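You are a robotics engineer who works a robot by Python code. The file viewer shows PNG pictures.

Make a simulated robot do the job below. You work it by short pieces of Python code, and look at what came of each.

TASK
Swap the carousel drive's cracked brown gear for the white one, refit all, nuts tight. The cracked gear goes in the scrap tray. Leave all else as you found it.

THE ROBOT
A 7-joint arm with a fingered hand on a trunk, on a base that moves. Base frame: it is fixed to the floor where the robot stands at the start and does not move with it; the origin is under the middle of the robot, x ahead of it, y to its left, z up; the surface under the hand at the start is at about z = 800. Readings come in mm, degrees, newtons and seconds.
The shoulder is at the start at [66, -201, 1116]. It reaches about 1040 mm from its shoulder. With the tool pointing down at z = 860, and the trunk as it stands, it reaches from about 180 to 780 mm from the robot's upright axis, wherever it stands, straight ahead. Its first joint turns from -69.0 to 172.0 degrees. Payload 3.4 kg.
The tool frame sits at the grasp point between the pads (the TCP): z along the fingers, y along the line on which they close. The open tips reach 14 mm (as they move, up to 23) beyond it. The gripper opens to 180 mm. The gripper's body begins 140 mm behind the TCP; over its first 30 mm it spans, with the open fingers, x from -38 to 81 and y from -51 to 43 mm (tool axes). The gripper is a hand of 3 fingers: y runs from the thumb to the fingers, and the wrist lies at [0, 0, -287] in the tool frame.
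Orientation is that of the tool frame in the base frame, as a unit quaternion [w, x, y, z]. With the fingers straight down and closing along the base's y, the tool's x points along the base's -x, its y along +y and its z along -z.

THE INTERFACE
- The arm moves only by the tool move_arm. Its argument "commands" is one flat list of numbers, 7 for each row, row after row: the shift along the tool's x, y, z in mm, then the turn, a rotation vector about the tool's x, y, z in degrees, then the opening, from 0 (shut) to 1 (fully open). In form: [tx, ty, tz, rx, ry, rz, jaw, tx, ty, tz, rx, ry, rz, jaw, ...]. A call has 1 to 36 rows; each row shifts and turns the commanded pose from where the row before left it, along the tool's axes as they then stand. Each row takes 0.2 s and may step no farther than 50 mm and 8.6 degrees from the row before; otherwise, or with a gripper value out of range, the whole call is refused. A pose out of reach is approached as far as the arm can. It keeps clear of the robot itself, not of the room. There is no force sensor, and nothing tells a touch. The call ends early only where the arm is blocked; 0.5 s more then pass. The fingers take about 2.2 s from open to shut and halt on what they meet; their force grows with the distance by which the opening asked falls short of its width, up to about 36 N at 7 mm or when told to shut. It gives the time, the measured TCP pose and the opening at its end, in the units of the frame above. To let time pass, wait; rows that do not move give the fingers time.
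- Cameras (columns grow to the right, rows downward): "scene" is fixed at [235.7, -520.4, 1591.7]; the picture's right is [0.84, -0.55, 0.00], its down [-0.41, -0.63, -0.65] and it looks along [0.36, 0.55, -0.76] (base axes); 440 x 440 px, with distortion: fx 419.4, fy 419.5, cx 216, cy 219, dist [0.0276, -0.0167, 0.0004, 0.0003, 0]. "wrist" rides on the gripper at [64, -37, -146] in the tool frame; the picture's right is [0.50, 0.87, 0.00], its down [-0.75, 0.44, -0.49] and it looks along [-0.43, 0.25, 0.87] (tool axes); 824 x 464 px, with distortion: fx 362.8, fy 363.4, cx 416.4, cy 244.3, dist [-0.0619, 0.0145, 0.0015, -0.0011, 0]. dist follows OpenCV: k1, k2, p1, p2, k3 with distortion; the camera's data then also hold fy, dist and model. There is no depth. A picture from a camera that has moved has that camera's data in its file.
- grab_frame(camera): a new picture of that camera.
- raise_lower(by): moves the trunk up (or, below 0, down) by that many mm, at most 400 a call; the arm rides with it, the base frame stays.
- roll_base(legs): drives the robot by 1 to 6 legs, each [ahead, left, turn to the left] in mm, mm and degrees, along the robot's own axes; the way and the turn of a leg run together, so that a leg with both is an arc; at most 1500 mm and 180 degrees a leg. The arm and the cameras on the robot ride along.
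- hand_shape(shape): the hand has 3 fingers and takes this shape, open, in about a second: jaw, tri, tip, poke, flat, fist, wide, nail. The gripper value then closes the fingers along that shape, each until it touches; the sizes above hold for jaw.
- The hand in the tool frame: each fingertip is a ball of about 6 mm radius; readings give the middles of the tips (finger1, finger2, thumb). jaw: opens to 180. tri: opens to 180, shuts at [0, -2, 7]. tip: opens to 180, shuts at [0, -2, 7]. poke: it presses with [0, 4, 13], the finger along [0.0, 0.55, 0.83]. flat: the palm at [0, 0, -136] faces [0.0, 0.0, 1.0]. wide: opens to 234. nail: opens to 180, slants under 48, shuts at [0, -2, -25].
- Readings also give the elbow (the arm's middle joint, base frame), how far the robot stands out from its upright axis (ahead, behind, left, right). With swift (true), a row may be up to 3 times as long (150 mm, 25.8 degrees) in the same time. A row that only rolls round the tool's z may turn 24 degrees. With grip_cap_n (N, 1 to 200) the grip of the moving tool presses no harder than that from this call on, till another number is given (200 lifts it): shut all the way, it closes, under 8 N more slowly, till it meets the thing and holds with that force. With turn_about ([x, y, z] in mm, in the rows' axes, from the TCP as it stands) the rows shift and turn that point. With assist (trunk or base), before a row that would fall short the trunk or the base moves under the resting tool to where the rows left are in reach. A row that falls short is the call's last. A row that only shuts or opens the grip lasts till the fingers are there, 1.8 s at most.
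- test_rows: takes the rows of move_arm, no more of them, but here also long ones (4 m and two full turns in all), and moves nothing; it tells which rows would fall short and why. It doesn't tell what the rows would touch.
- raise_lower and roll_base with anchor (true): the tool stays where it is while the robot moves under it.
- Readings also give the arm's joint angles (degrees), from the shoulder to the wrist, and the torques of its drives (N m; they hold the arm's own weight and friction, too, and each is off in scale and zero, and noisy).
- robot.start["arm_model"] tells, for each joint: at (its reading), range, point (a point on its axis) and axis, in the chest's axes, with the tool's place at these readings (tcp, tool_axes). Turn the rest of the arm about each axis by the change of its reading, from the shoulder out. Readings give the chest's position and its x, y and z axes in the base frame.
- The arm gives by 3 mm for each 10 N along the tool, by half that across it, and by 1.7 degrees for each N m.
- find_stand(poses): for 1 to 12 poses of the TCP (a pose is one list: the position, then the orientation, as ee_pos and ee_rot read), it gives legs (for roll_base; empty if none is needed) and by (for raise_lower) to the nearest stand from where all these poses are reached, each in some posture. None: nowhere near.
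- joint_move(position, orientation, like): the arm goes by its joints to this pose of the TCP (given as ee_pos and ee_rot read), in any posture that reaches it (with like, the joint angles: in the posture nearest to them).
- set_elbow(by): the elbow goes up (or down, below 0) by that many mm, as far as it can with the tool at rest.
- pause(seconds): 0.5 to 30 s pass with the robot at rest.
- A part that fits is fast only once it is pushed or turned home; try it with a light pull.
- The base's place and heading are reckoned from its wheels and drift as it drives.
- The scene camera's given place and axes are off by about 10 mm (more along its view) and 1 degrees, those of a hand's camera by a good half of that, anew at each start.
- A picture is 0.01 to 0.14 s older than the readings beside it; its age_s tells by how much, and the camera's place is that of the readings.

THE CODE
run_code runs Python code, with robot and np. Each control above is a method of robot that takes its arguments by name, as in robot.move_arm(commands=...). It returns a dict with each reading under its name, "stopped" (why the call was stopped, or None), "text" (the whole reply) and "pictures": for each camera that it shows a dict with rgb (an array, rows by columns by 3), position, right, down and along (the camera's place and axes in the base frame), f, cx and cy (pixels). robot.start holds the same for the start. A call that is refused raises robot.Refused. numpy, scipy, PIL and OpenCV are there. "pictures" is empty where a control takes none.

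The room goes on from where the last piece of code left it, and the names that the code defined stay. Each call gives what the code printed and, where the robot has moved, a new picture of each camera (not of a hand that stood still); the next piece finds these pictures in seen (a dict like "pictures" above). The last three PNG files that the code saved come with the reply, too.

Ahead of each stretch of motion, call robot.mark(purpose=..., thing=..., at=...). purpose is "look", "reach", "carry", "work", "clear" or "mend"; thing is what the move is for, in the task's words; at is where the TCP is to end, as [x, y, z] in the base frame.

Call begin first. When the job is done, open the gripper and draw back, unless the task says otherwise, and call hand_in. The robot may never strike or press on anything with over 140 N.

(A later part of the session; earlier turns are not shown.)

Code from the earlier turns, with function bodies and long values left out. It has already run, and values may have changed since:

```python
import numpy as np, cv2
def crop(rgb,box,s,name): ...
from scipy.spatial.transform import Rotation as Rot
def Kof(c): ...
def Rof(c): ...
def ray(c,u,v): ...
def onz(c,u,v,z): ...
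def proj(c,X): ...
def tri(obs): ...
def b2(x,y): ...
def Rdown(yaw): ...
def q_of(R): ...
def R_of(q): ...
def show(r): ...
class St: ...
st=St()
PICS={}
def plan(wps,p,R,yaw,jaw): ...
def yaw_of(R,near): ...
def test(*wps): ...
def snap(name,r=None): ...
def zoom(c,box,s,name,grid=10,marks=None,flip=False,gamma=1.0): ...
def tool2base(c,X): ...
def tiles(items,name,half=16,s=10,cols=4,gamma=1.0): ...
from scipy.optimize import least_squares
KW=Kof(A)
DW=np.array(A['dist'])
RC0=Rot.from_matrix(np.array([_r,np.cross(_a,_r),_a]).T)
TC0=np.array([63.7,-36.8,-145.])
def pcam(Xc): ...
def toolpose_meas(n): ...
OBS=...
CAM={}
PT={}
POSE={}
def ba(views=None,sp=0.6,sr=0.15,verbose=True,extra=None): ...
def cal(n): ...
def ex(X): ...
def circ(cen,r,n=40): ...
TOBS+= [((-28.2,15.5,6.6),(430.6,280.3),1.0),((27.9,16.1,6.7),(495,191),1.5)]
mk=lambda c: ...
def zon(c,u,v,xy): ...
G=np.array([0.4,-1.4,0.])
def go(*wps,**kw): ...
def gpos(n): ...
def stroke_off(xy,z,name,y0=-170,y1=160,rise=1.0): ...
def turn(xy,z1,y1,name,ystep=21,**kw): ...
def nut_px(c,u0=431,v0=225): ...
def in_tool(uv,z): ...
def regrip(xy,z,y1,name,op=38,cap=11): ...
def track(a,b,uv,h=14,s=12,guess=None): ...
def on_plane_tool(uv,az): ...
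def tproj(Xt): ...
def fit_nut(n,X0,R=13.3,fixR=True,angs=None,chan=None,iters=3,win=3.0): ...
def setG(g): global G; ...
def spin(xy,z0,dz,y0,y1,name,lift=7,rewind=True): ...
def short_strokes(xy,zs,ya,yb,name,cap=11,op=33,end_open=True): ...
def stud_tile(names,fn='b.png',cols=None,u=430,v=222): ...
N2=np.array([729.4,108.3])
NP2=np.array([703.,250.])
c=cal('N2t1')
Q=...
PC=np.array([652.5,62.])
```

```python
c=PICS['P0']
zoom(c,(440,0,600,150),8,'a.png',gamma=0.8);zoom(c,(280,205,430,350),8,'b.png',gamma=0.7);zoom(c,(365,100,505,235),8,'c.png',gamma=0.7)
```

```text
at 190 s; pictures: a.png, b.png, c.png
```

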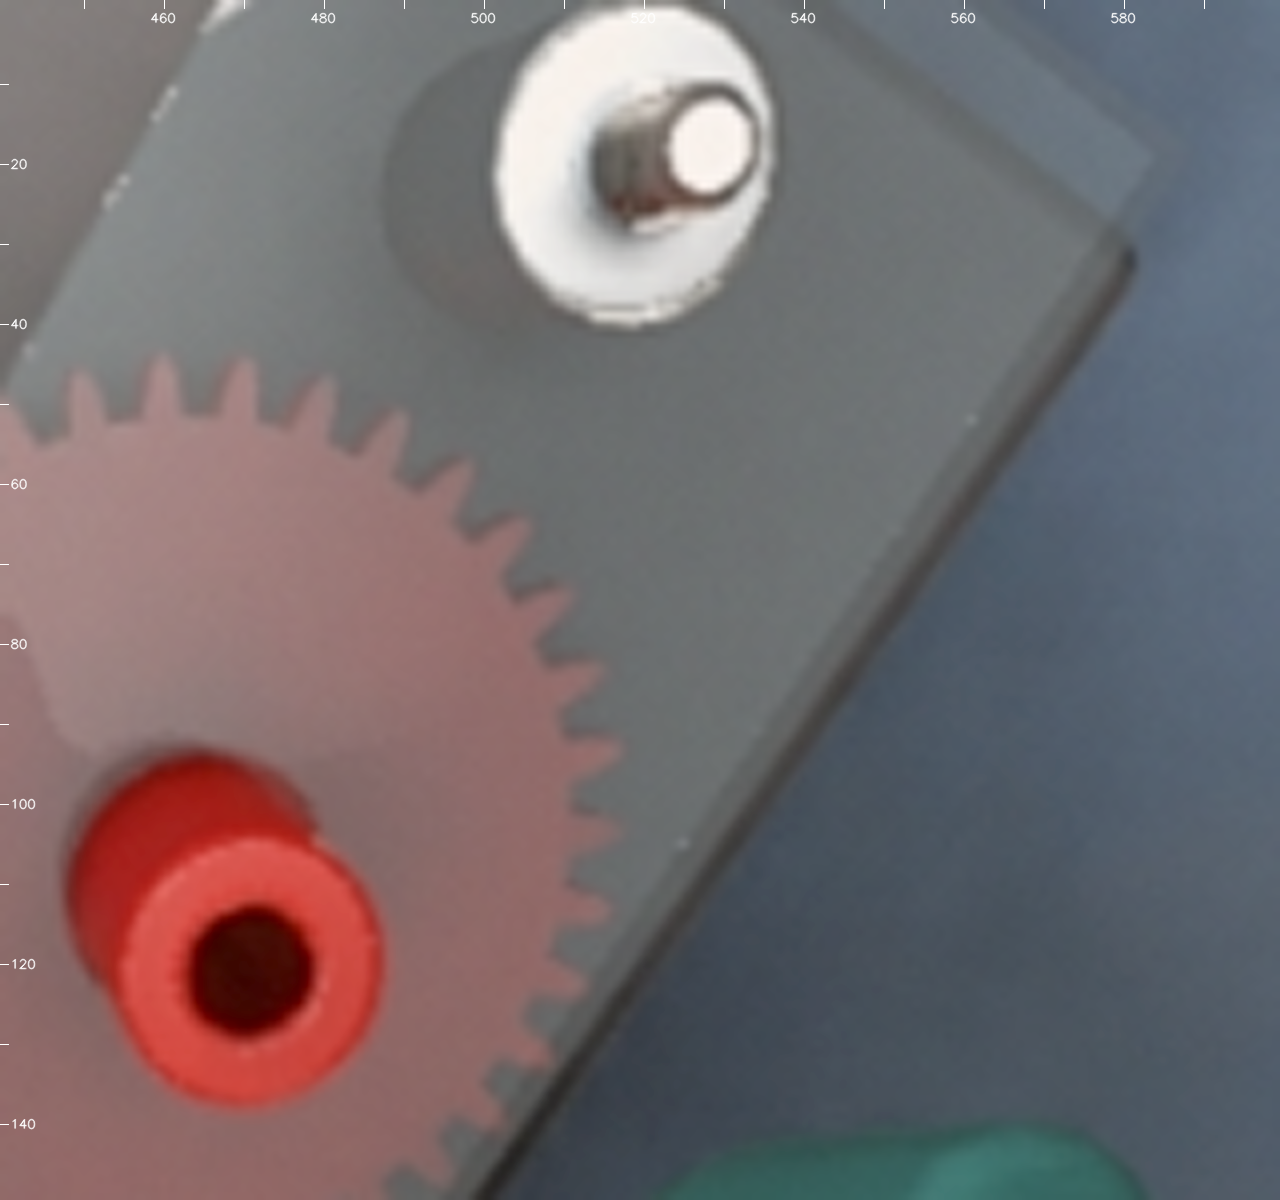

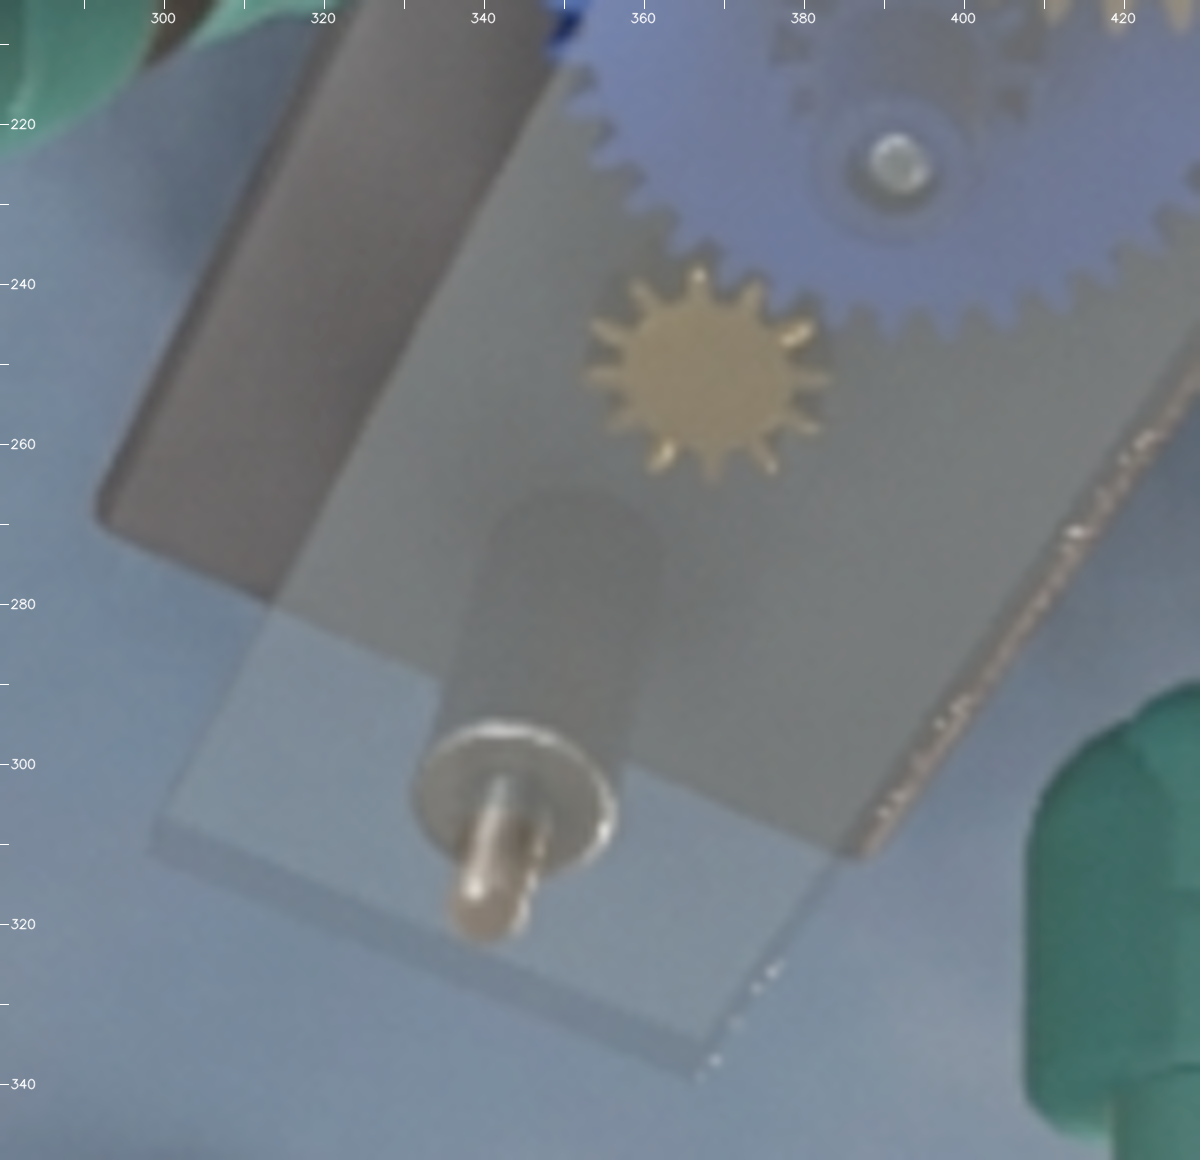

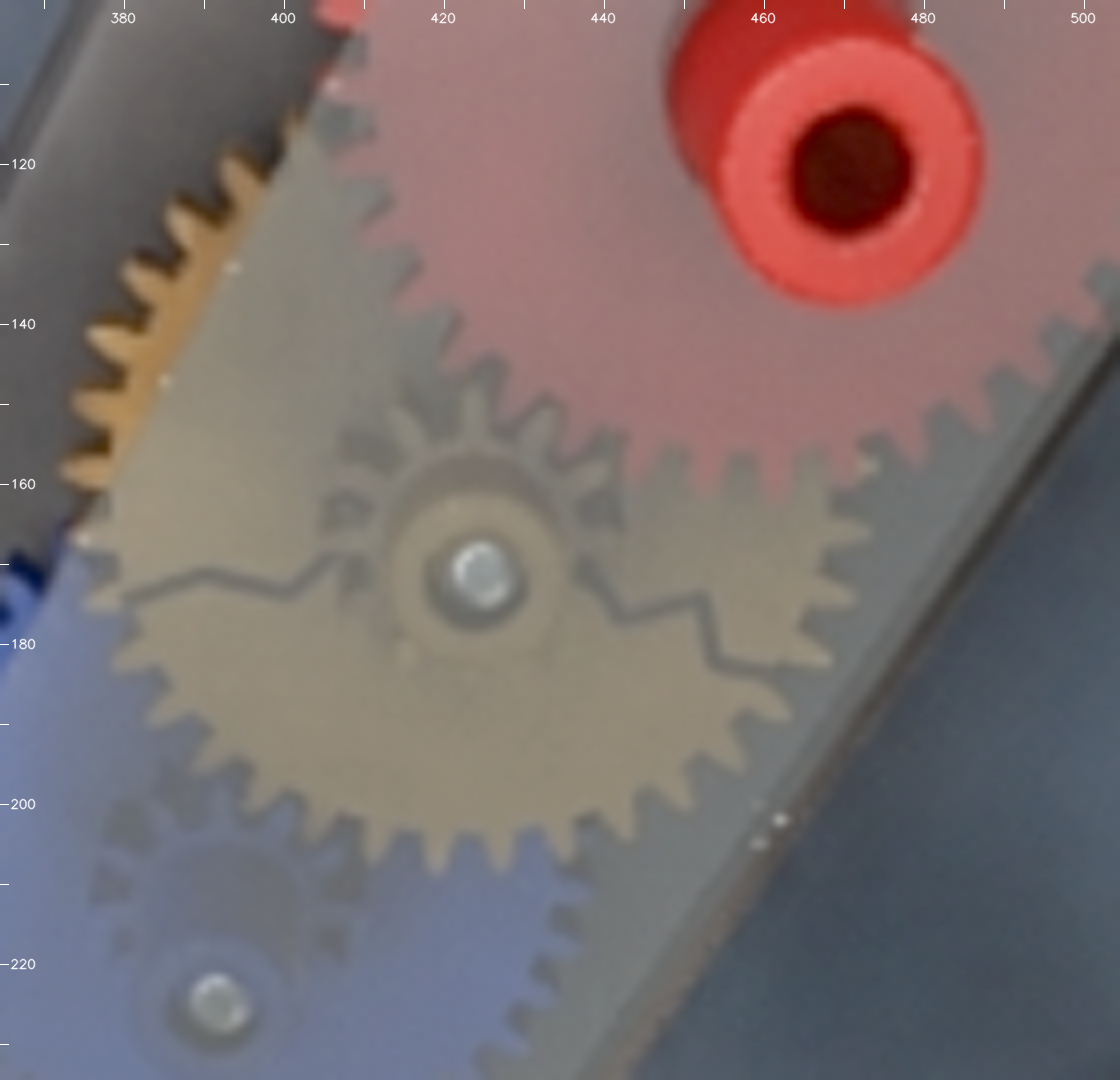

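```python
DM0=dict(n1=(0,0,892.2),n2=(183,0,892.2),sh1=(0,0,877),st1=(0,0,890),sh2=(183,0,877),st2=(183,0,890),brass=(29,0,846.6),sb=(65.5,0,871),sm=(102,0,871),red=(138.6,0,901),
 pa=(-14.5,24,881.5),pb=(-14.5,-24,881.5),pc=(197,24,881.5),pd=(197,-24,881.5),pab=(-14.5,24,877),pbb=(-14.5,-24,877),pdb=(197,-24,877),c1t=(-19,39,836),c2t=(-19,-39,836),c3t=(202,39,836),c4t=(202,-39,836))
DM={k:np.array(v,float) for k,v in DM0.items()}
def d2b(dp,X): 
    X=np.atleast_2d(X); return Rot.from_euler('z',dp[2],degrees=True).apply(X)+[dp[0],dp[1],dp[3] if len(dp)>3 else 0]
DPB=np.array([573.5,15.8,30.4])
DO={'P0':dict(st2=(528.6,17.7),sh2=(519.1,19.7),red=(470.9,120.9),pd=(587.4,18.1),pdb=(584.2,18.9),c4t=(581.8,32.3,.8),sb=(391.9,224.9),brass=(367.9,251.7),sh1=(344.1,304.6),st1=(340.1,319.3),pa=(297.6,311.2),pb=(366.7,339.8),pbb=(367.1,334.9),c1t=(291.1,269.6,.8),c2t=(387.7,312.3,.8),sm=(424.7,171.3)),
'N2t1':dict(st1=(40.1,214.2),sh1=(64.6,202.2),pa=(1.2,157.8),pb=(50.2,248.2),pab=(11.6,154.9),pbb=(57.7,243.7),pc=(463.7,162.2),pd=(457,254.3))}
it=[]
for n,ks in [('N2t1',['sb','sm','brass','c1t']),('f0b',['st1','sh1','brass','sb','sm','red','pa','pb','c3t']),('N2b',['red','sm','sb','pc','c3t','sh1','pb'])]:
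    c=cal(n)
    for k in ks: it.append((n+k,c,*np.round(proj(c,d2b(DPB,DM[k]))[0])))
tiles(it,'a.png',half=16,s=8,cols=5,gamma=0.7)
```

```text
at 190 s; pictures: a.png
```

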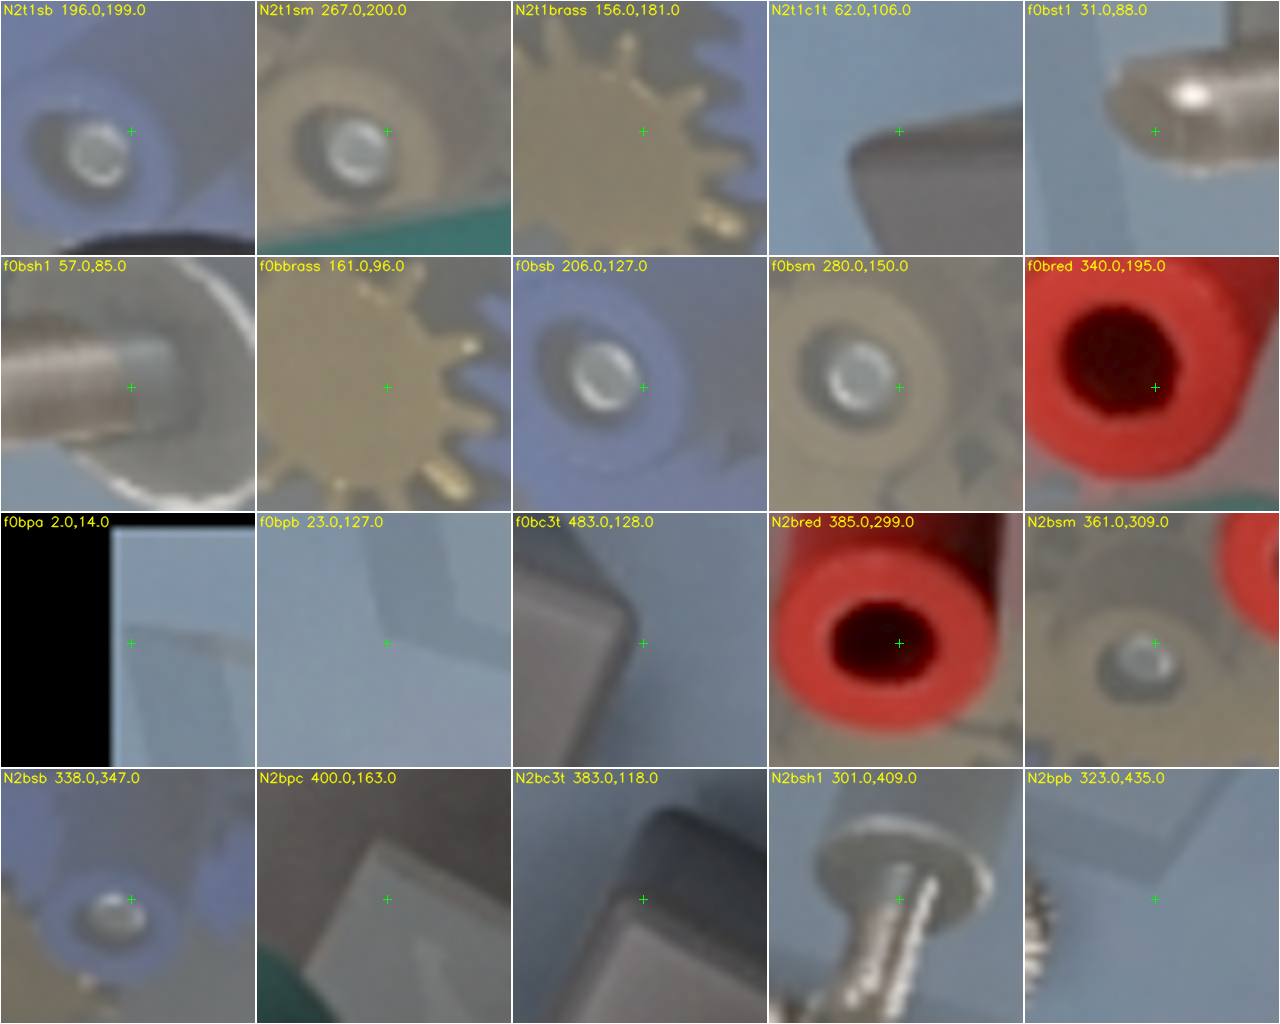

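```python
DO['N2t1'].update(sb=(191.9,201.9),sm=(263.3,202.5),brass=(150.6,184.6,.8),c1t=(55.4,108.8,.8))
DO['f0b']=dict(st1=(29.1,86,.6),brass=(155.7,95.1,1),sb=(201.3,125.6),sm=(275.1,148.6),red=(335.6,191.8),pa=(0.9,11.9),pb=(22.6,126.4),c3t=(482.6,124.9,.8))
DO['N2b']=dict(red=(383.3,298.9),sm=(359.6,310.9),sb=(336.1,349),pc=(398.1,157.3,.7),c3t=(380.4,117.5,.8),sh1=(301.6,406.3),pb=(323.3,433.6),n2=(428.7,221.1))
for n in ['L1','L2','N1a','N1r1','N1r2','N1g']: DO[n]={k:v for k,v in OBS[n].items()}
GRP={n:('A' if n in ['L1','L2','N1a','N1r1','N1r2','N1g'] else 'B') for n in DO}
def meanpose(n):
    p1,R1,p2,R2=toolpose_meas(n); return (p1+p2)/2,Rot.from_rotvec(0.5*(R2*R1.inv()).as_rotvec())*R1
PAR0=dict(L=183,zn=892.2,zsh=877,zst=890,xbr=29,zbr=846.6,xb=65.5,xm=102,xr=138.6,zs=871,zr=901,pw=24,pe=14.5,zp=881.5,pox=0,poy=0,pth=0,bw=39,be=19,zb=836)
def model(p):
    L=p['L'];M=dict(n1=(0,0,p['zn']),n2=(L,0,p['zn']),sh1=(0,0,p['zsh']),sh2=(L,0,p['zsh']),st1=(0,0,p['zst']),st2=(L,0,p['zst']),brass=(p['xbr'],0,p['zbr']),sb=(p['xb'],0,p['zs']),sm=(p['xm'],0,p['zs']),red=(p['xr'],0,p['zr']))
    for k,(sx,sy) in dict(pa=(-1,1),pb=(-1,-1),pc=(1,1),pd=(1,-1)).items():
        x=L/2+sx*(L/2+p['pe'])+p['pox'];y=sy*p['pw']+p['poy']+sx*p['pth'];M[k]=(x,y,p['zp']);M[k+'b']=(x,y,p['zsh'])
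    for k,(sx,sy) in dict(c1t=(-1,1),c2t=(-1,-1),c3t=(1,1),c4t=(1,-1)).items(): M[k]=(L/2+sx*(L/2+p['be']),sy*p['bw'],p['zb'])
    return {k:np.array(v,float) for k,v in M.items()}
def dba():
    views=list(DO);pk=list(PAR0);wk=['bd1','bd2','white'];base={n:meanpose(n) for n in views}
    x0=np.r_[np.zeros(6),np.zeros(6*len(views)),[PAR0[k] for k in pk],[592,46.8,27.3,573.5,15.8,30.4],np.ravel([PT[k] for k in wk])]
    def un(x):
        i=6+6*len(views);p=dict(zip(pk,x[i:i+len(pk)]));j=i+len(pk)
        return RC0*Rot.from_rotvec(np.radians(x[3:6])),TC0+x[:3],p,dict(A=x[j:j+3],B=x[j+3:j+6]),dict(zip(wk,x[j+6:].reshape(-1,3)))
    def res(x,pr=False):
        Rc,tc,p,dp,W=un(x);M=model(p);o=[x[:3]/6,x[3:6]/.7,np.array([p['pox'],p['poy'],p['pth']])/0.4]
        for i,n in enumerate(views):
            d=x[6+6*i:12+6*i];o+=[d[:3]/0.9,d[3:]/.15];P_=base[n][0]+d[:3];R_=Rot.from_rotvec(np.radians(d[3:]))*base[n][1]
            ks=list(DO[n]);X=np.array([W[k] if k in W else d2b(dp[GRP[n]],M[k])[0] for k in ks])
            e=pcam(Rc.inv().apply(R_.inv().apply(X-P_)-tc))-np.array([DO[n][k][:2] for k in ks]);sg=np.array([DO[n][k][2] if len(DO[n][k])>2 else .4 for k in ks])
            o.append((e/sg[:,None]).ravel())
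            if pr: print(n,d.round(2),{k:tuple(float(a) for a in v.round(1)) for k,v in zip(ks,e)})
        for Xt,uv,s in TOBS: o.append((pcam(Rc.inv().apply(np.array(Xt)-tc))[0]-uv)/(s*1.5))
        return np.concatenate(o)
    s=least_squares(res,x0,loss='soft_l1',f_scale=2.);res(s.x,True);sd=np.sqrt(np.diag(np.linalg.inv(s.jac.T@s.jac)))
    Rc,tc,p,dp,W=un(s.x);print('cam',s.x[:6].round(2),sd[:6].round(2));print({k:round(float(v),2) for k,v in p.items()});print(sd[6+6*len(views):][:len(pk)].round(2));print(dp,W)
    return Rc,tc,p,dp,W
Rc_,tc_,PAR,DPS,W_=dba()
```

```text
P0 [-0.64  0.11  0.43  0.   -0.02  0.18] {'st2': (-0.3, 0.1), 'sh2': (0.2, -0.0), 'red': (-0.0, -0.1), 'pd': (0.6, 0.0), 'pdb': (-0.7, -0.2), 'c4t': (-0.0, -0.2), 'sb': (-0.0, 0.0), 'brass': (0.1, -0.4), 'sh1': (-0.3, 0.3), 'st1': (-0.2, 0.5), 'pa': (0.3, -0.1), 'pb': (-0.2, -0.1), 'pbb': (0.2, -0.2), 'c1t': (0.9, 0.3), 'c2t': (-0.3, -0.0), 'sm': (0.0, 0.1)}
N2t1 [-0.24  0.53 -0.62  0.02 -0.12 -0.07] {'st1': (-0.1, -0.0), 'sh1': (0.4, -0.0), 'pa': (0.3, -0.1), 'pb': (-0.0, 0.1), 'pab': (-0.2, -0.0), 'pbb': (-0.0, 0.2), 'pc': (0.5, -0.4), 'pd': (-1.0, 0.5), 'sb': (-0.3, -0.2), 'sm': (0.1, 0.0), 'brass': (0.4, -0.1), 'c1t': (-0.5, 0.1)}
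f0b [ 0.73 -0.21 -0.26 -0.01  0.02 -0.12] {'st1': (0.8, 0.6), 'brass': (-0.4, -0.1), 'sb': (-0.2, -0.1), 'sm': (0.1, -0.0), 'red': (0.2, 0.2), 'pa': (-0.0, 0.1), 'pb': (-0.2, -0.4), 'c3t': (-0.4, 0.2)}
N2b [ 0.17 -0.42 -0.04 -0.05 -0.04  0.04] {'red': (-0.2, 0.1), 'sm': (0.2, 0.2), 'sb': (0.2, -0.1), 'pc': (0.4, 0.1), 'c3t': (0.5, 0.1), 'sh1': (-0.2, 0.2), 'pb': (0.1, -0.1), 'n2': (-0.2, -0.2)}
L1 [ 0.76  0.3  -0.29  0.    0.04  0.07] {'n1': (-0.0, 0.4), 'brass': (0.3, 0.1), 'sb': (-0.0, -0.1), 'sm': (-0.1, -0.3), 'red': (-0.1, 0.1), 'n2': (0.2, -0.1), 'c1t': (0.3, -0.2), 'bd1': (-0.1, 0.3), 'bd2': (-0.2, -0.1)}
L2 [0.26 0.26 0.44 0.21 0.08 0.02] {'n1': (0.4, 0.4), 'brass': (0.6, 0.2), 'sb': (-0.1, -0.2), 'sm': (-0.1, -0.1), 'bd1': (-0.6, -0.4), 'bd2': (0.0, 0.0), 'c1t': (-0.5, -0.1), 'white': (0.0, 0.1)}
N1a [-0.38 -0.03  0.5  -0.03  0.06  0.08] {'n1': (0.1, -0.0), 'brass': (0.1, 0.7), 'sb': (-0.2, -0.4)}
N1r1 [-0.49 -0.86 -0.51 -0.05 -0.06  0.02] {'n2': (-0.2, -0.0), 'white': (0.0, -0.0), 'bd1': (-0.2, -0.1), 'bd2': (0.4, 0.1)}
N1r2 [-0.17  0.59  0.29 -0.02  0.13 -0.31] {'n2': (-0.8, -0.3), 'red': (-0.2, -0.2), 'sm': (0.7, 0.2), 'sb': (0.7, 0.5), 'bd1': (-0.4, 0.1), 'bd2': (0.0, -0.2)}
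N1g [ 0.06 -0.31  0.06  0.01  0.02  0.08] {'brass': (0.0, 0.0), 'sb': (-0.2, -0.0), 'n1': (0.2, 0.0)}
cam [-3.96 -6.37  2.34 -0.12  0.17 -0.03] [0.62 0.63 1.09 0.09 0.18 0.27]
{'L': 182.31, 'zn': 893.44, 'zsh': 874.05, 'zst': 888.28, 'xbr': 28.48, 'zbr': 848.44, 'xb': 64.75, 'xm': 101.14, 'xr': 137.51, 'zs': 872.01, 'zr': 900.74, 'pw': 24.24, 'pe': 15.36, 'zp': 878.75, 'pox': -0.09, 'poy': -0.04, 'pth': 0.11, 'bw': 39.12, 'be': 19.07, 'zb': 838.39}
[1.19 1.17 1.23 1.19 0.29 1.38 0.46 0.67 0.9  1.22 1.15 0.17 0.18 1.22
 0.13 0.11 0.11 0.31 0.27 1.44]
{'A': array([592.0445433 ,  46.9754805 ,  27.13184401]), 'B': array([574.19139013,  14.82143117,  30.82151406])} {'bd1': array([635.30805851, -34.92949425, 806.07881217]), 'bd2': array([829.70157138, -27.00612729, 803.08647293]), 'white': array([443.69876312, -84.06171244, 823.23089794])}
at 190 s; pictures: none, as the robot has not moved
```

```python
CAM.update(R=Rc_,t=tc_);POSE.clear();DM=model(PAR)
tiles([('x5e',PICS['x5e'],372,348),('N2a',PICS['N2a'],273,294),('N2t0',PICS['N2t0'],133,84),('P0',PICS['P0'],211,94)],'a.png',half=32,s=10,cols=2,gamma=0.6)
for n,uv in [('N2a',(272.3,298)),('N2t0',(127,84.5)),('x5e',(372,353)),('P0',(207,95))]:
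    X=in_tool(uv,PICS[n]['ee_pos'][2]-812);x,e=fit_nut(n,X,R=13.3);c=cal(n);print(n,x,e,(c['tR'].apply(x[:3])+c['tp']).round(1))
for n,z in [('N1a',9),('N2b',7),('L2',52)]:
    x,e=fit_nut(n,in_tool(DO[n].get('n1',DO[n].get('n2')),z),R=13.3);c=cal(n);print(n,x,(c['tR'].apply(x[:3])+c['tp']).round(1))
```

```text
N2a [-177.85  -54.3   113.32   13.3 ] 0.11 [555.2 163.5 811.8]
N2t0 [ -42.1  -180.38   82.34   13.3 ] 0.11 [555.1 161.6 812.9]
x5e [-179.16   48.1    98.12   13.3 ] 0.11 [553.1 159.9 810. ]
P0 [ -30.72 -143.59   99.32   13.3 ] 0.13 [558.1 162.  814.1]
N1a [-0.4   0.71 10.11 13.3 ] [591.7  46.5 891.3]
N2b [-0.79 -1.26  8.22 13.3 ] [730.2 107.9 891.9]
L2 [-13.25   2.96  52.85  13.3 ] [591.   46.1 890.8]
at 190 s; pictures: a.png
```

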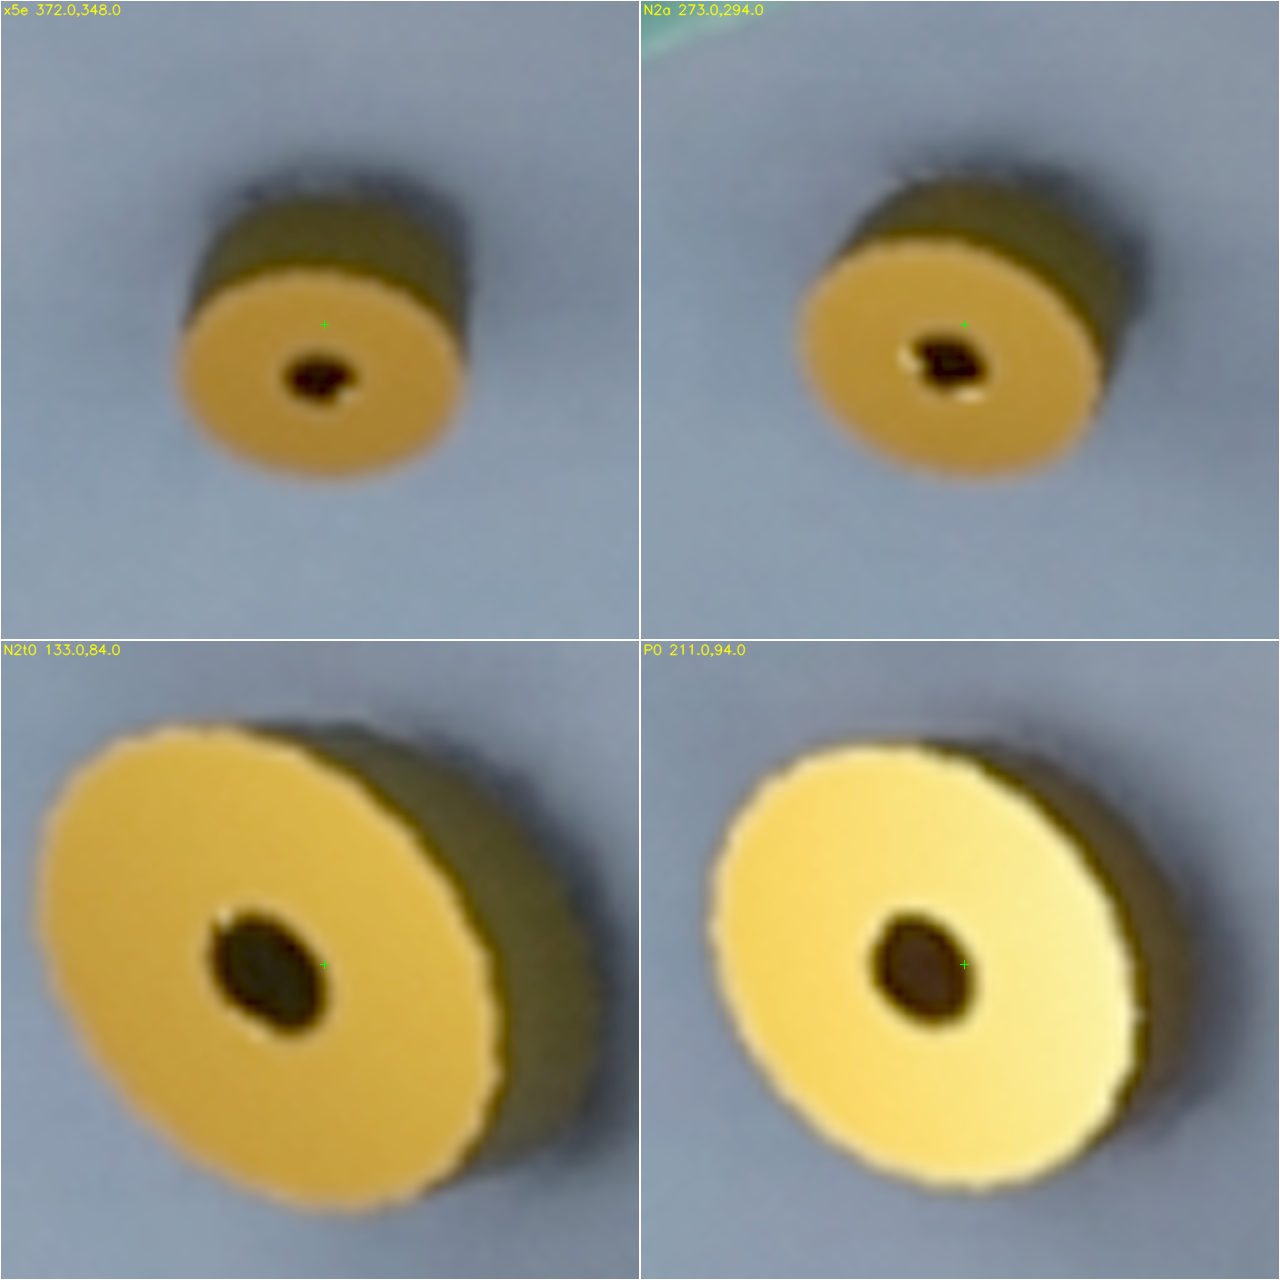

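```python
DP=np.array(DPS['B'])
def pnp(n,obs,M=None,verbose=True,sr=0.15):
    """tool pose in the drive frame"""
    M=M or DM;p0,R0=meanpose(n);Rz=Rot.from_euler('z',DP[2],degrees=True)
    p0=Rz.inv().apply(p0-[DP[0],DP[1],0]);R0=Rz.inv()*R0
    ks=list(obs);X=np.array([M[k] for k in ks]);U=np.array([obs[k][:2] for k in ks]);sg=np.array([obs[k][2] if len(obs[k])>2 else .35 for k in ks])
    def E(x):
        R_=Rot.from_rotvec(np.radians(x[3:]))*R0; return pcam(CAM['R'].inv().apply(R_.inv().apply(X-p0-x[:3])-CAM['t']))-U
    s=least_squares(lambda x:np.r_[(E(x)/sg[:,None]).ravel(),x[:2]/5,x[2]/1.5,x[3:5]/sr,x[5]/2],np.zeros(6),loss='soft_l1',f_scale=2.)
    p=p0+s.x[:3];R_=Rot.from_rotvec(np.radians(s.x[3:]))*R0;yw=yaw_of(R_,st.yaw-DP[2])
    DPOSE[n]=(p,R_)
    if verbose: print(n,'G in drive',(p+R_.apply(G)).round(2),'yaw',round(yw,2),'tilt',np.degrees((R_*Rdown(yw).inv()).as_rotvec())[:2].round(2),'d',s.x.round(2),'res',{k:tuple(float(a) for a in v.round(1)) for k,v in zip(ks,E(s.x))})
    return p,R_
DPOSE={}
def dcam(n):
    p,R=DPOSE[n];c=dict(PICS[n]);M=(R*CAM['R']).as_matrix();c.update(position=p+R.apply(CAM['t']),right=M[:,0],down=M[:,1],along=M[:,2],tp=p,tR=R);return c
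def dvec(v): return Rot.from_euler('z',DP[2],degrees=True).apply(v)
setG([0,-9.5,0])
p,R=pnp('P0',DO['P0'])
gd=p+R.apply(G);tgt=np.array([91.2,0,883.1]);PCg=st.p+dvec(tgt-gd);PY=st.yaw+(-180-yaw_of(R,-180));print(PCg,PY)
robot.mark(purpose='reach',thing='clear plate',at=list(PCg))
r=go(dict(p=PCg+[0,0,18],yaw=PY,open=90,jnow=True,step=8),dict(p=PCg,step=6),name='P1')
```

```text
P0 G in drive [ 91.48   1.06 914.09] yaw -179.88 tilt [-0.07 -0.12] d [-0.52  0.43  0.46 -0.01 -0.04  0.19] res {'st2': (-0.2, 0.1), 'sh2': (0.3, 0.0), 'red': (0.0, -0.1), 'pd': (0.6, 0.1), 'pdb': (-0.7, -0.1), 'c4t': (-0.1, -0.1), 'sb': (0.0, 0.0), 'brass': (0.1, -0.4), 'sh1': (-0.3, 0.3), 'st1': (-0.2, 0.5), 'pa': (0.2, -0.1), 'pb': (-0.2, -0.1), 'pbb': (0.2, -0.2), 'c1t': (0.9, 0.3), 'c2t': (-0.3, -0.0), 'sm': (0.0, 0.1)}
[652.29386399  61.80988902 884.00866979] -149.61685418053784
[P1] t=191.7 stop=None cmd=[652.3  61.8 884. ] yaw=-149.6 | pos=[657.7, 53.4, 886.4] yaw=-149.7 tilt=[-0.11 -0.03] open=89.6
   tips [[44.4, 25.6, 6.8], [-44.9, 27.3, 6.8], [-0.6, -50.4, 7.1]] 
   q [85.4, 74.3, -68.4, 119.8, 91.6, -100.2, 139.0] tau [11.31, 4.36, 11.41, 0.93, -0.95, 0.46, 0.12] elbow [492.4, -268.8, 1112.3]
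at 192 s; pictures: scene, wrist
```

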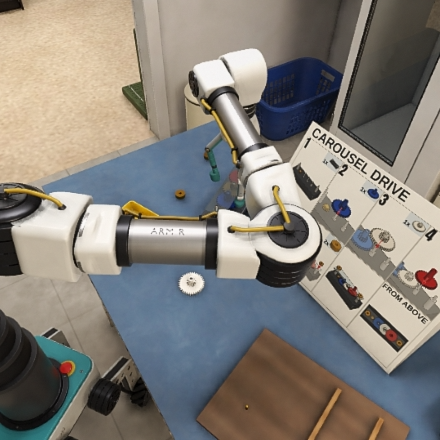

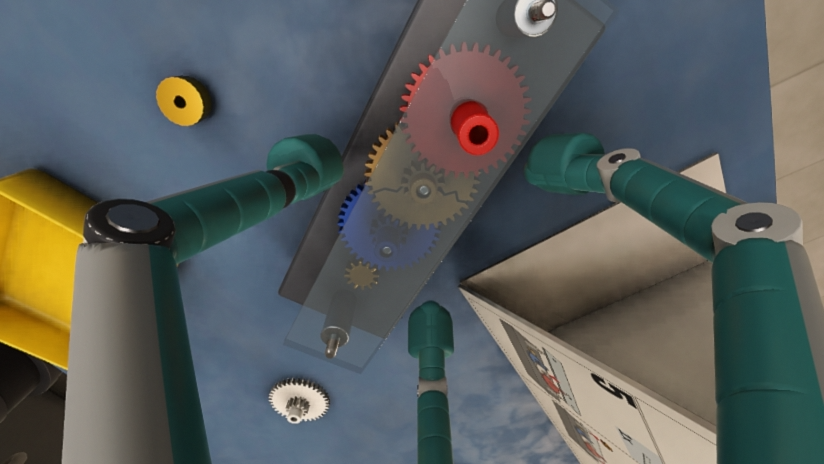

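```python
def rays(c,U):
    p=cv2.undistortPointsIter(np.asarray(U,float).reshape(-1,1,2),KW,DW,None,None,(cv2.TERM_CRITERIA_COUNT|cv2.TERM_CRITERIA_EPS,20,1e-7))[:,0]
    return np.c_[p,np.ones(len(p))]@Rof(c)
def projc(c,X): return pcam((np.atleast_2d(X)-c['position'])@Rof(c).T)
def init_dpose(n):
    p0,R0=meanpose(n);Rz=Rot.from_euler('z',DP[2],degrees=True);DPOSE[n]=(Rz.inv().apply(p0-[DP[0],DP[1],0]),Rz.inv()*R0)
def match(n,ref,X,rad,s=9):
    """horizontal patch of radius rad mm around drive point X, from ref into n"""
    c=dcam(n);cr=dcam(ref);u0=projc(c,X)[0];h=max(4,int(rad*363/np.linalg.norm(X-c['position'])))
    K=3;g=np.arange(-h*K,h*K+1)/K;uu,vv=np.meshgrid(u0[0]+g,u0[1]+g);d=rays(c,np.c_[uu.ravel(),vv.ravel()])
    Xp=c['position']+d*((X[2]-c['position'][2])/d[:,2])[:,None];ur=projc(cr,Xp).astype(np.float32)
    T=cv2.remap(cr['rgb'],ur[:,0].reshape(uu.shape),ur[:,1].reshape(uu.shape),cv2.INTER_CUBIC,borderMode=cv2.BORDER_REPLICATE).astype(np.float32)
    g2=np.arange(-(h+s)*K,(h+s)*K+1)/K;u2,v2=np.meshgrid(u0[0]+g2,u0[1]+g2)
    S=cv2.remap(c['rgb'],u2.astype(np.float32),v2.astype(np.float32),cv2.INTER_CUBIC,borderMode=cv2.BORDER_REPLICATE).astype(np.float32)
    m=cv2.matchTemplate(S,T,cv2.TM_CCOEFF_NORMED);_,v,_,l=cv2.minMaxLoc(m);l=np.array(l,float);x,y=int(l[0]),int(l[1])
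    if 0<x<m.shape[1]-1 and 0<y<m.shape[0]-1:
        l+=[.5*(m[y,x-1]-m[y,x+1])/(m[y,x-1]-2*m[y,x]+m[y,x+1]-1e-9),.5*(m[y-1,x]-m[y+1,x])/(m[y-1,x]-2*m[y,x]+m[y+1,x]-1e-9)]
    return u0+l/K-s,v
RAD=dict(st2=3.2,st1=3,sh1=9,sh2=9,red=6,sb=3,sm=3,brass=10,c1t=5,c2t=5,c3t=5,c4t=5,pa=5,pb=5,pc=5,pd=5)
def locate(n,ref,keys,thr=0.6,s=9,show=None,man=None):
    init_dpose(n)
    for it in range(2):
        obs={};sc={}
        for k in keys:
            u=projc(dcam(n),DM[k])[0]
            if not(3<u[0]<820 and 3<u[1]<460): continue
            uv,v=match(n,ref,DM[k],RAD[k],s if it==0 else 3);sc[k]=round(v,2)
            if v>thr: obs[k]=tuple(uv)
        obs.update(man or {})
        out=pnp(n,obs,verbose=it==1)
    print('  scores',sc)
    if show: tiles([(k,PICS[n],*v[:2]) for k,v in obs.items()],show,half=14,s=8,cols=5,gamma=.7)
    return out
p,R=locate('P1','P0',['st2','red','sm','sb','brass','sh1','c1t','pa','pb'],show='a.png')
print('balls in drive',(R.apply(PICS['P1']['tips'])+p).round(1))
```

```text
P1 G in drive [ 9.1430e+01 -3.0000e-01  8.8507e+02] yaw -180.39 tilt [-0.1   0.13] d [-0.43 -0.11 -0.75 -0.    0.06  0.14] res {'st2': (-0.2, -0.0), 'red': (0.1, 0.1), 'sm': (0.0, -0.0), 'sb': (0.2, -0.2), 'brass': (0.1, -0.1), 'sh1': (0.2, -0.0), 'c1t': (0.1, -0.1), 'pa': (-0.2, 0.4), 'pb': (-0.5, -0.0)}
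  scores {'st2': 0.97, 'red': 0.99, 'sm': 0.96, 'sb': 0.96, 'brass': 0.96, 'sh1': 0.82, 'c1t': 0.99, 'pa': 0.87, 'pb': 0.87}
balls in drive [[135.6 -35.7 878.2]
 [ 46.3 -36.8 878.4]
 [ 91.1  40.6 877.9]]
at 192 s; pictures: a.png
```

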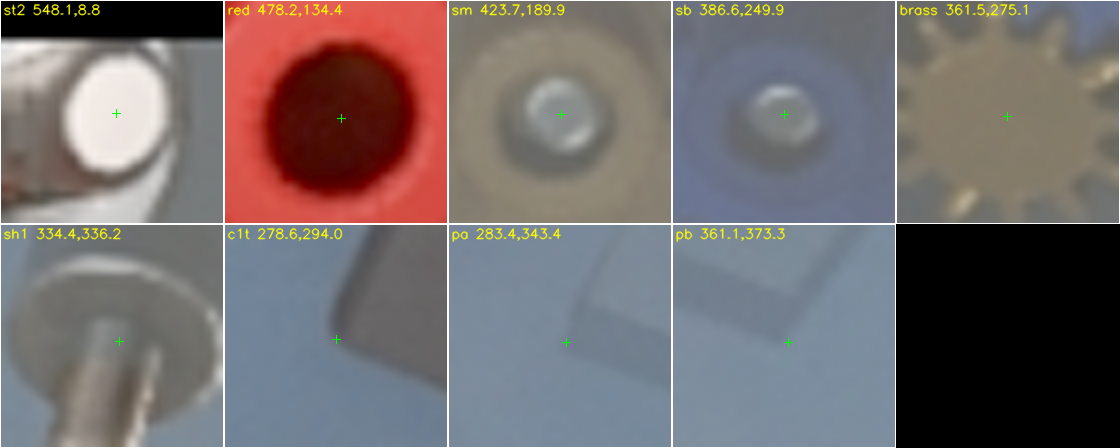

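```python
PCg=PCg+[0,0,-2.3];PY+=0.3
r=go(dict(p=PCg,yaw=PY,open=82),dict(open=0),name='P2',grip_cap_n=9)
p,R=locate('P2','P1',['st2','red','sm','sb','brass','sh1','c1t','pa','pb'])
print('balls in drive',(R.apply(PICS['P2']['tips'])+p).round(1))
zoom(PICS['P2'],(290,120,590,340),4,'a.png',gamma=0.7)
```

```text
[P2] t=193.2 stop=None cmd=[652.3  61.8 881.7] yaw=-149.3 | pos=[659.0, 53.6, 882.0] yaw=-149.3 tilt=[-0.14  0.08] open=61.4
   tips [[27.9, 17.8, 7.8], [-29.2, 17.8, 6.9], [-0.5, -38.0, 7.3]] 
   q [85.1, 74.4, -68.5, 119.8, 91.4, -99.9, 138.4] tau [11.64, 3.96, 12.06, 0.74, -0.95, 0.36, 0.14] elbow [488.8, -267.2, 1113.5]
P2 G in drive [ 91.    -0.92 882.03] yaw -179.93 tilt [-0.09  0.12] d [-1.6   0.16 -0.09 -0.02 -0.01  0.1 ] res {'st2': (-0.0, -0.1), 'red': (0.1, 0.0), 'sm': (-0.0, 0.2), 'sb': (0.0, 0.0), 'brass': (0.1, 0.2), 'sh1': (0.2, 0.3), 'c1t': (-0.1, 0.3), 'pa': (-0.2, -0.8), 'pb': (-0.1, -0.3)}
  scores {'st2': 0.98, 'red': 1.0, 'sm': 0.97, 'sb': 0.97, 'brass': 0.97, 'sh1': 0.96, 'c1t': 0.99, 'pa': 0.96, 'pb': 0.98}
balls in drive [[118.9 -28.2 874.2]
 [ 61.8 -28.3 875.2]
 [ 90.4  27.6 874.7]]
at 193 s; pictures: scene, wrist, a.png
```

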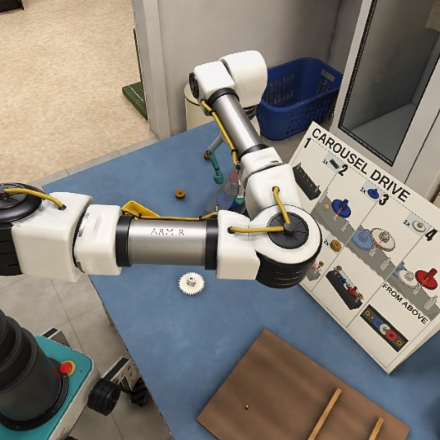

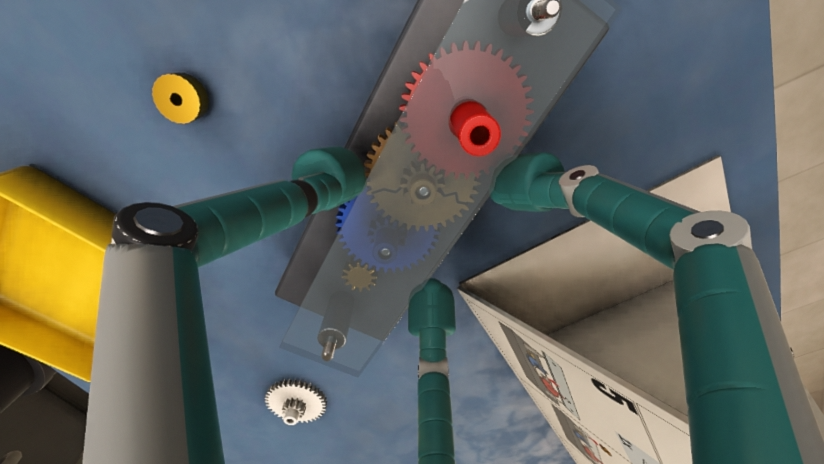

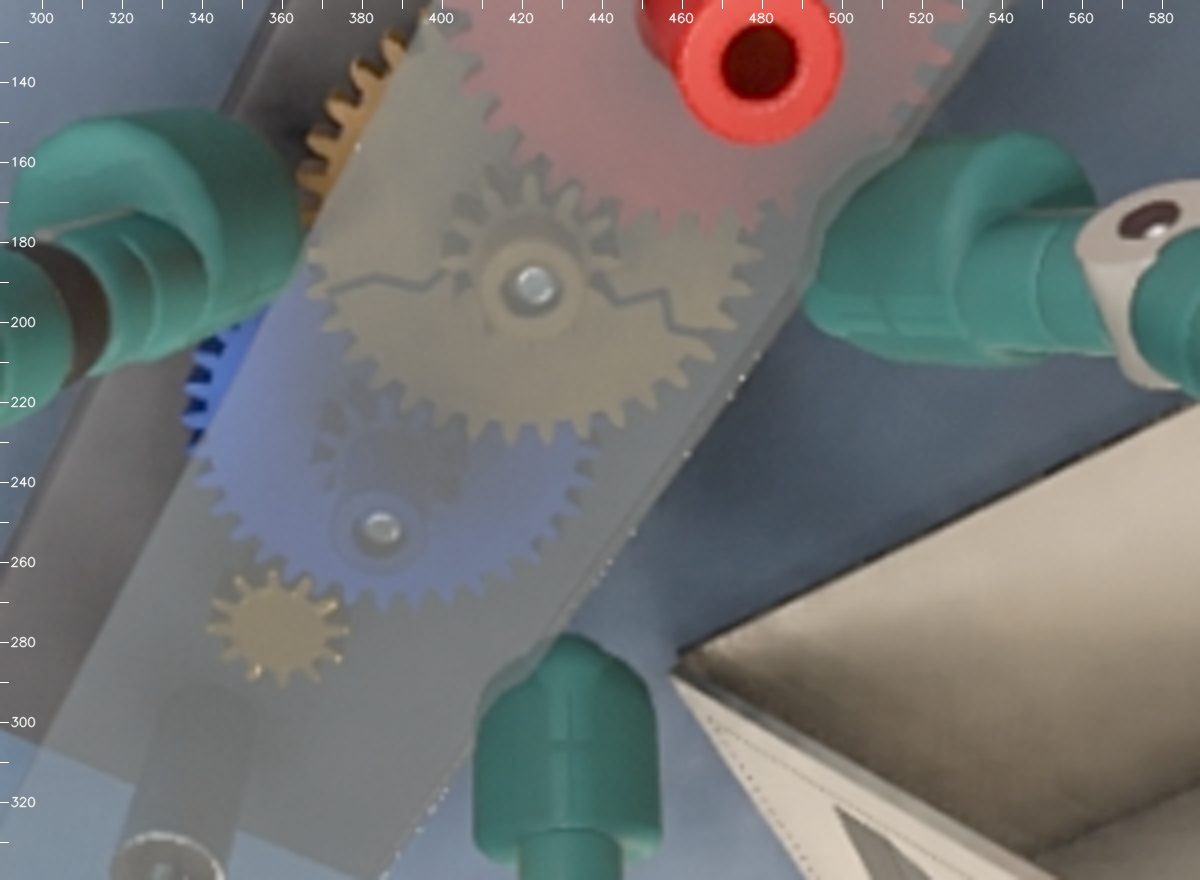

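```python
robot.mark(purpose='carry',thing='clear plate',at=list(PCg+[0,0,45]))
r=go(dict(p=PCg+[0,0,16],step=4),name='P3')
p,R=locate('P3','P1',['st2','red','sm','sb','brass','sh1','c1t'])
for k,uv in dict(pa=(281,346),pb=(360,375),pd=(613,8)).items(): print(k,track('P2','P3',uv,h=7,s=6)[0]-uv)
```

```text
[P3] t=194.7 stop=None cmd=[652.3  61.8 897.7] yaw=-149.3 | pos=[659.3, 52.9, 898.4] yaw=-149.3 tilt=[-0.14  0.08] open=57.7
   tips [[21.2, 16.5, 6.6], [-21.1, 17.6, 5.6], [-0.5, -38.0, 7.3]] 
   q [86.3, 74.1, -67.4, 119.4, 92.7, -101.7, 138.5] tau [12.02, 3.17, 12.0, 0.44, -0.91, 0.29, 0.13] elbow [492.1, -266.4, 1115.5]
P3 G in drive [ 91.33  -1.41 897.35] yaw -179.87 tilt [-0.05  0.13] d [-0.88  0.05 -0.33  0.   -0.01  0.19] res {'st2': (0.1, 0.0), 'red': (-0.0, 0.0), 'sm': (-0.0, -0.0), 'sb': (-0.0, -0.0), 'brass': (-0.0, -0.1), 'sh1': (0.1, 0.1), 'c1t': (0.0, 0.0)}
  scores {'st2': 0.93, 'red': 0.99, 'sm': 0.97, 'sb': 0.97, 'brass': 0.97, 'sh1': 0.86, 'c1t': 0.99}
pa [-1.   -2.25]
pb [-1.75 -0.75]
pd [3.75 0.75]
at 195 s; pictures: scene, wrist
```

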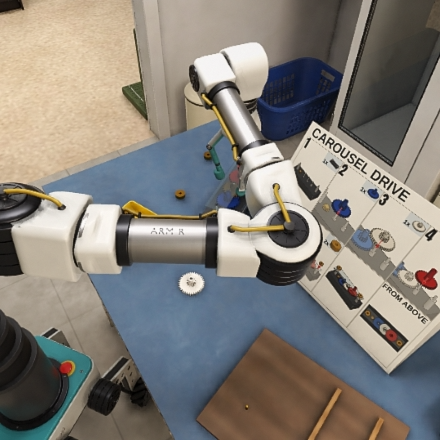

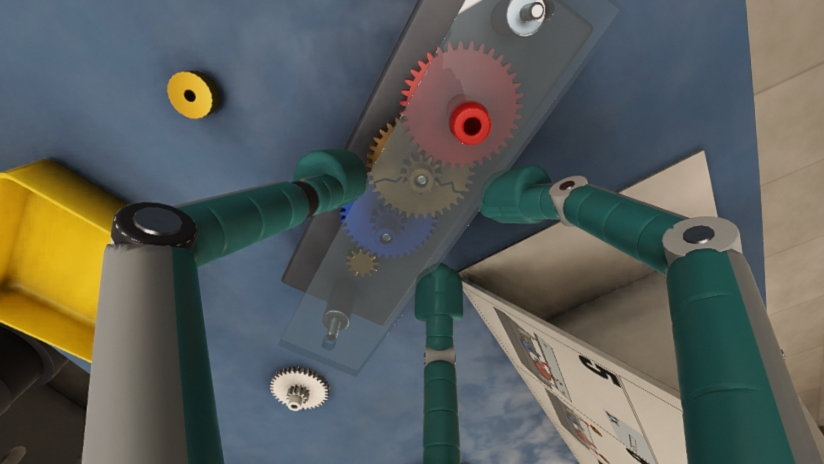

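```python
for n,uv in [('P0',(207,95)),('P1',(179.5,102)),('P2',(176,99.5)),('P3',(190,95.5))]:
    c=dcam(n);X=in_tool(uv,c['tp'][2]-813);x,e=fit_nut(n,X,R=13.17);Xd=c['tR'].apply(x[:3])+c['tp'];print(n,Xd.round(1),d2b(DP,Xd).round(1))
PP=np.array([629,206.4])
robot.mark(purpose='carry',thing='clear plate',at=[*PP,822])
r=go(dict(p=PCg+[0,0,34],step=5),dict(p=PCg+[-3,15,46],step=12),dict(p=[634,180,920],step=28),dict(p=[*PP,890],step=24),dict(p=[*PP,838],step=20),name='P4')
```

```text
P0 [ 61.6 134.  816.9] [[558.4 161.4 816.9]]
P1 [ 61.2 134.6 815.3] [[557.8 161.7 815.3]]
P2 [ 61.1 134.9 814.5] [[557.5 161.9 814.5]]
P3 [ 61.3 134.5 815.6] [[557.9 161.7 815.6]]
[P4] t=198.9 stop=None cmd=[629.  206.4 838. ] yaw=-149.3 | pos=[635.4, 197.7, 839.8] yaw=-149.1 tilt=[0.22 0.06] open=58.9
   tips [[23.0, 14.8, 6.0], [-24.1, 15.0, 4.7], [-0.5, -41.8, 7.3]] 
   q [84.4, 55.6, -73.4, 114.9, 85.0, -98.0, 151.4] tau [15.75, 2.66, 12.15, 1.24, -1.03, 0.47, 0.1] elbow [544.2, -158.4, 1081.8]
at 199 s; pictures: scene, wrist
```

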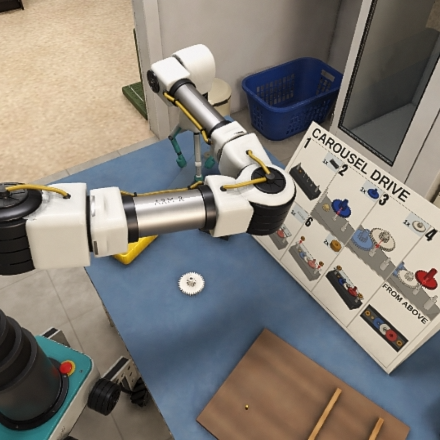

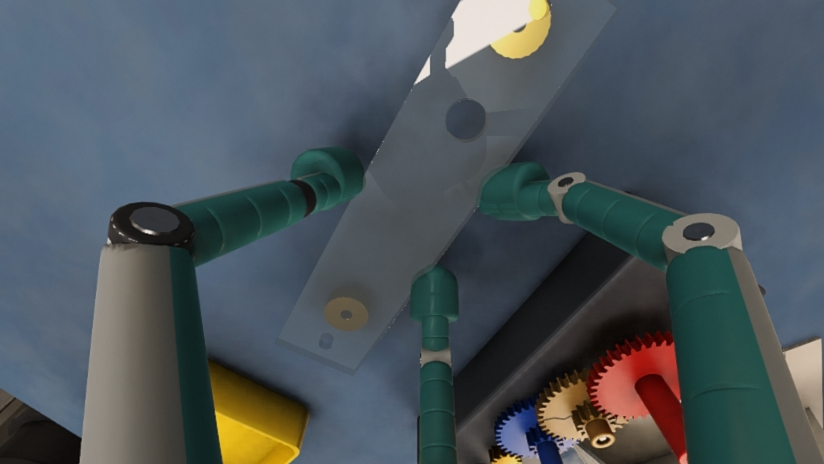

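```python
zoom(PICS['P4'],(265,280,405,385),9,'a.png',gamma=0.7);zoom(PICS['P4'],(430,0,630,150),6,'b.png',gamma=0.8)
c=cal('P4')
for uv in [(346,314),(520,25)]:
    x,e=fit_nut('P4',in_tool(uv,25),R=13.17);print(x,e,(c['tR'].apply(x[:3])+c['tp']).round(1))
```

```text
[-84.08  -7.84  23.63  13.17] 0.13 [558.7 161.4 816. ]
[88.68 -6.52 42.81 13.17] 1.57 [707.8 248.9 797.1]
at 199 s; pictures: a.png, b.png
```

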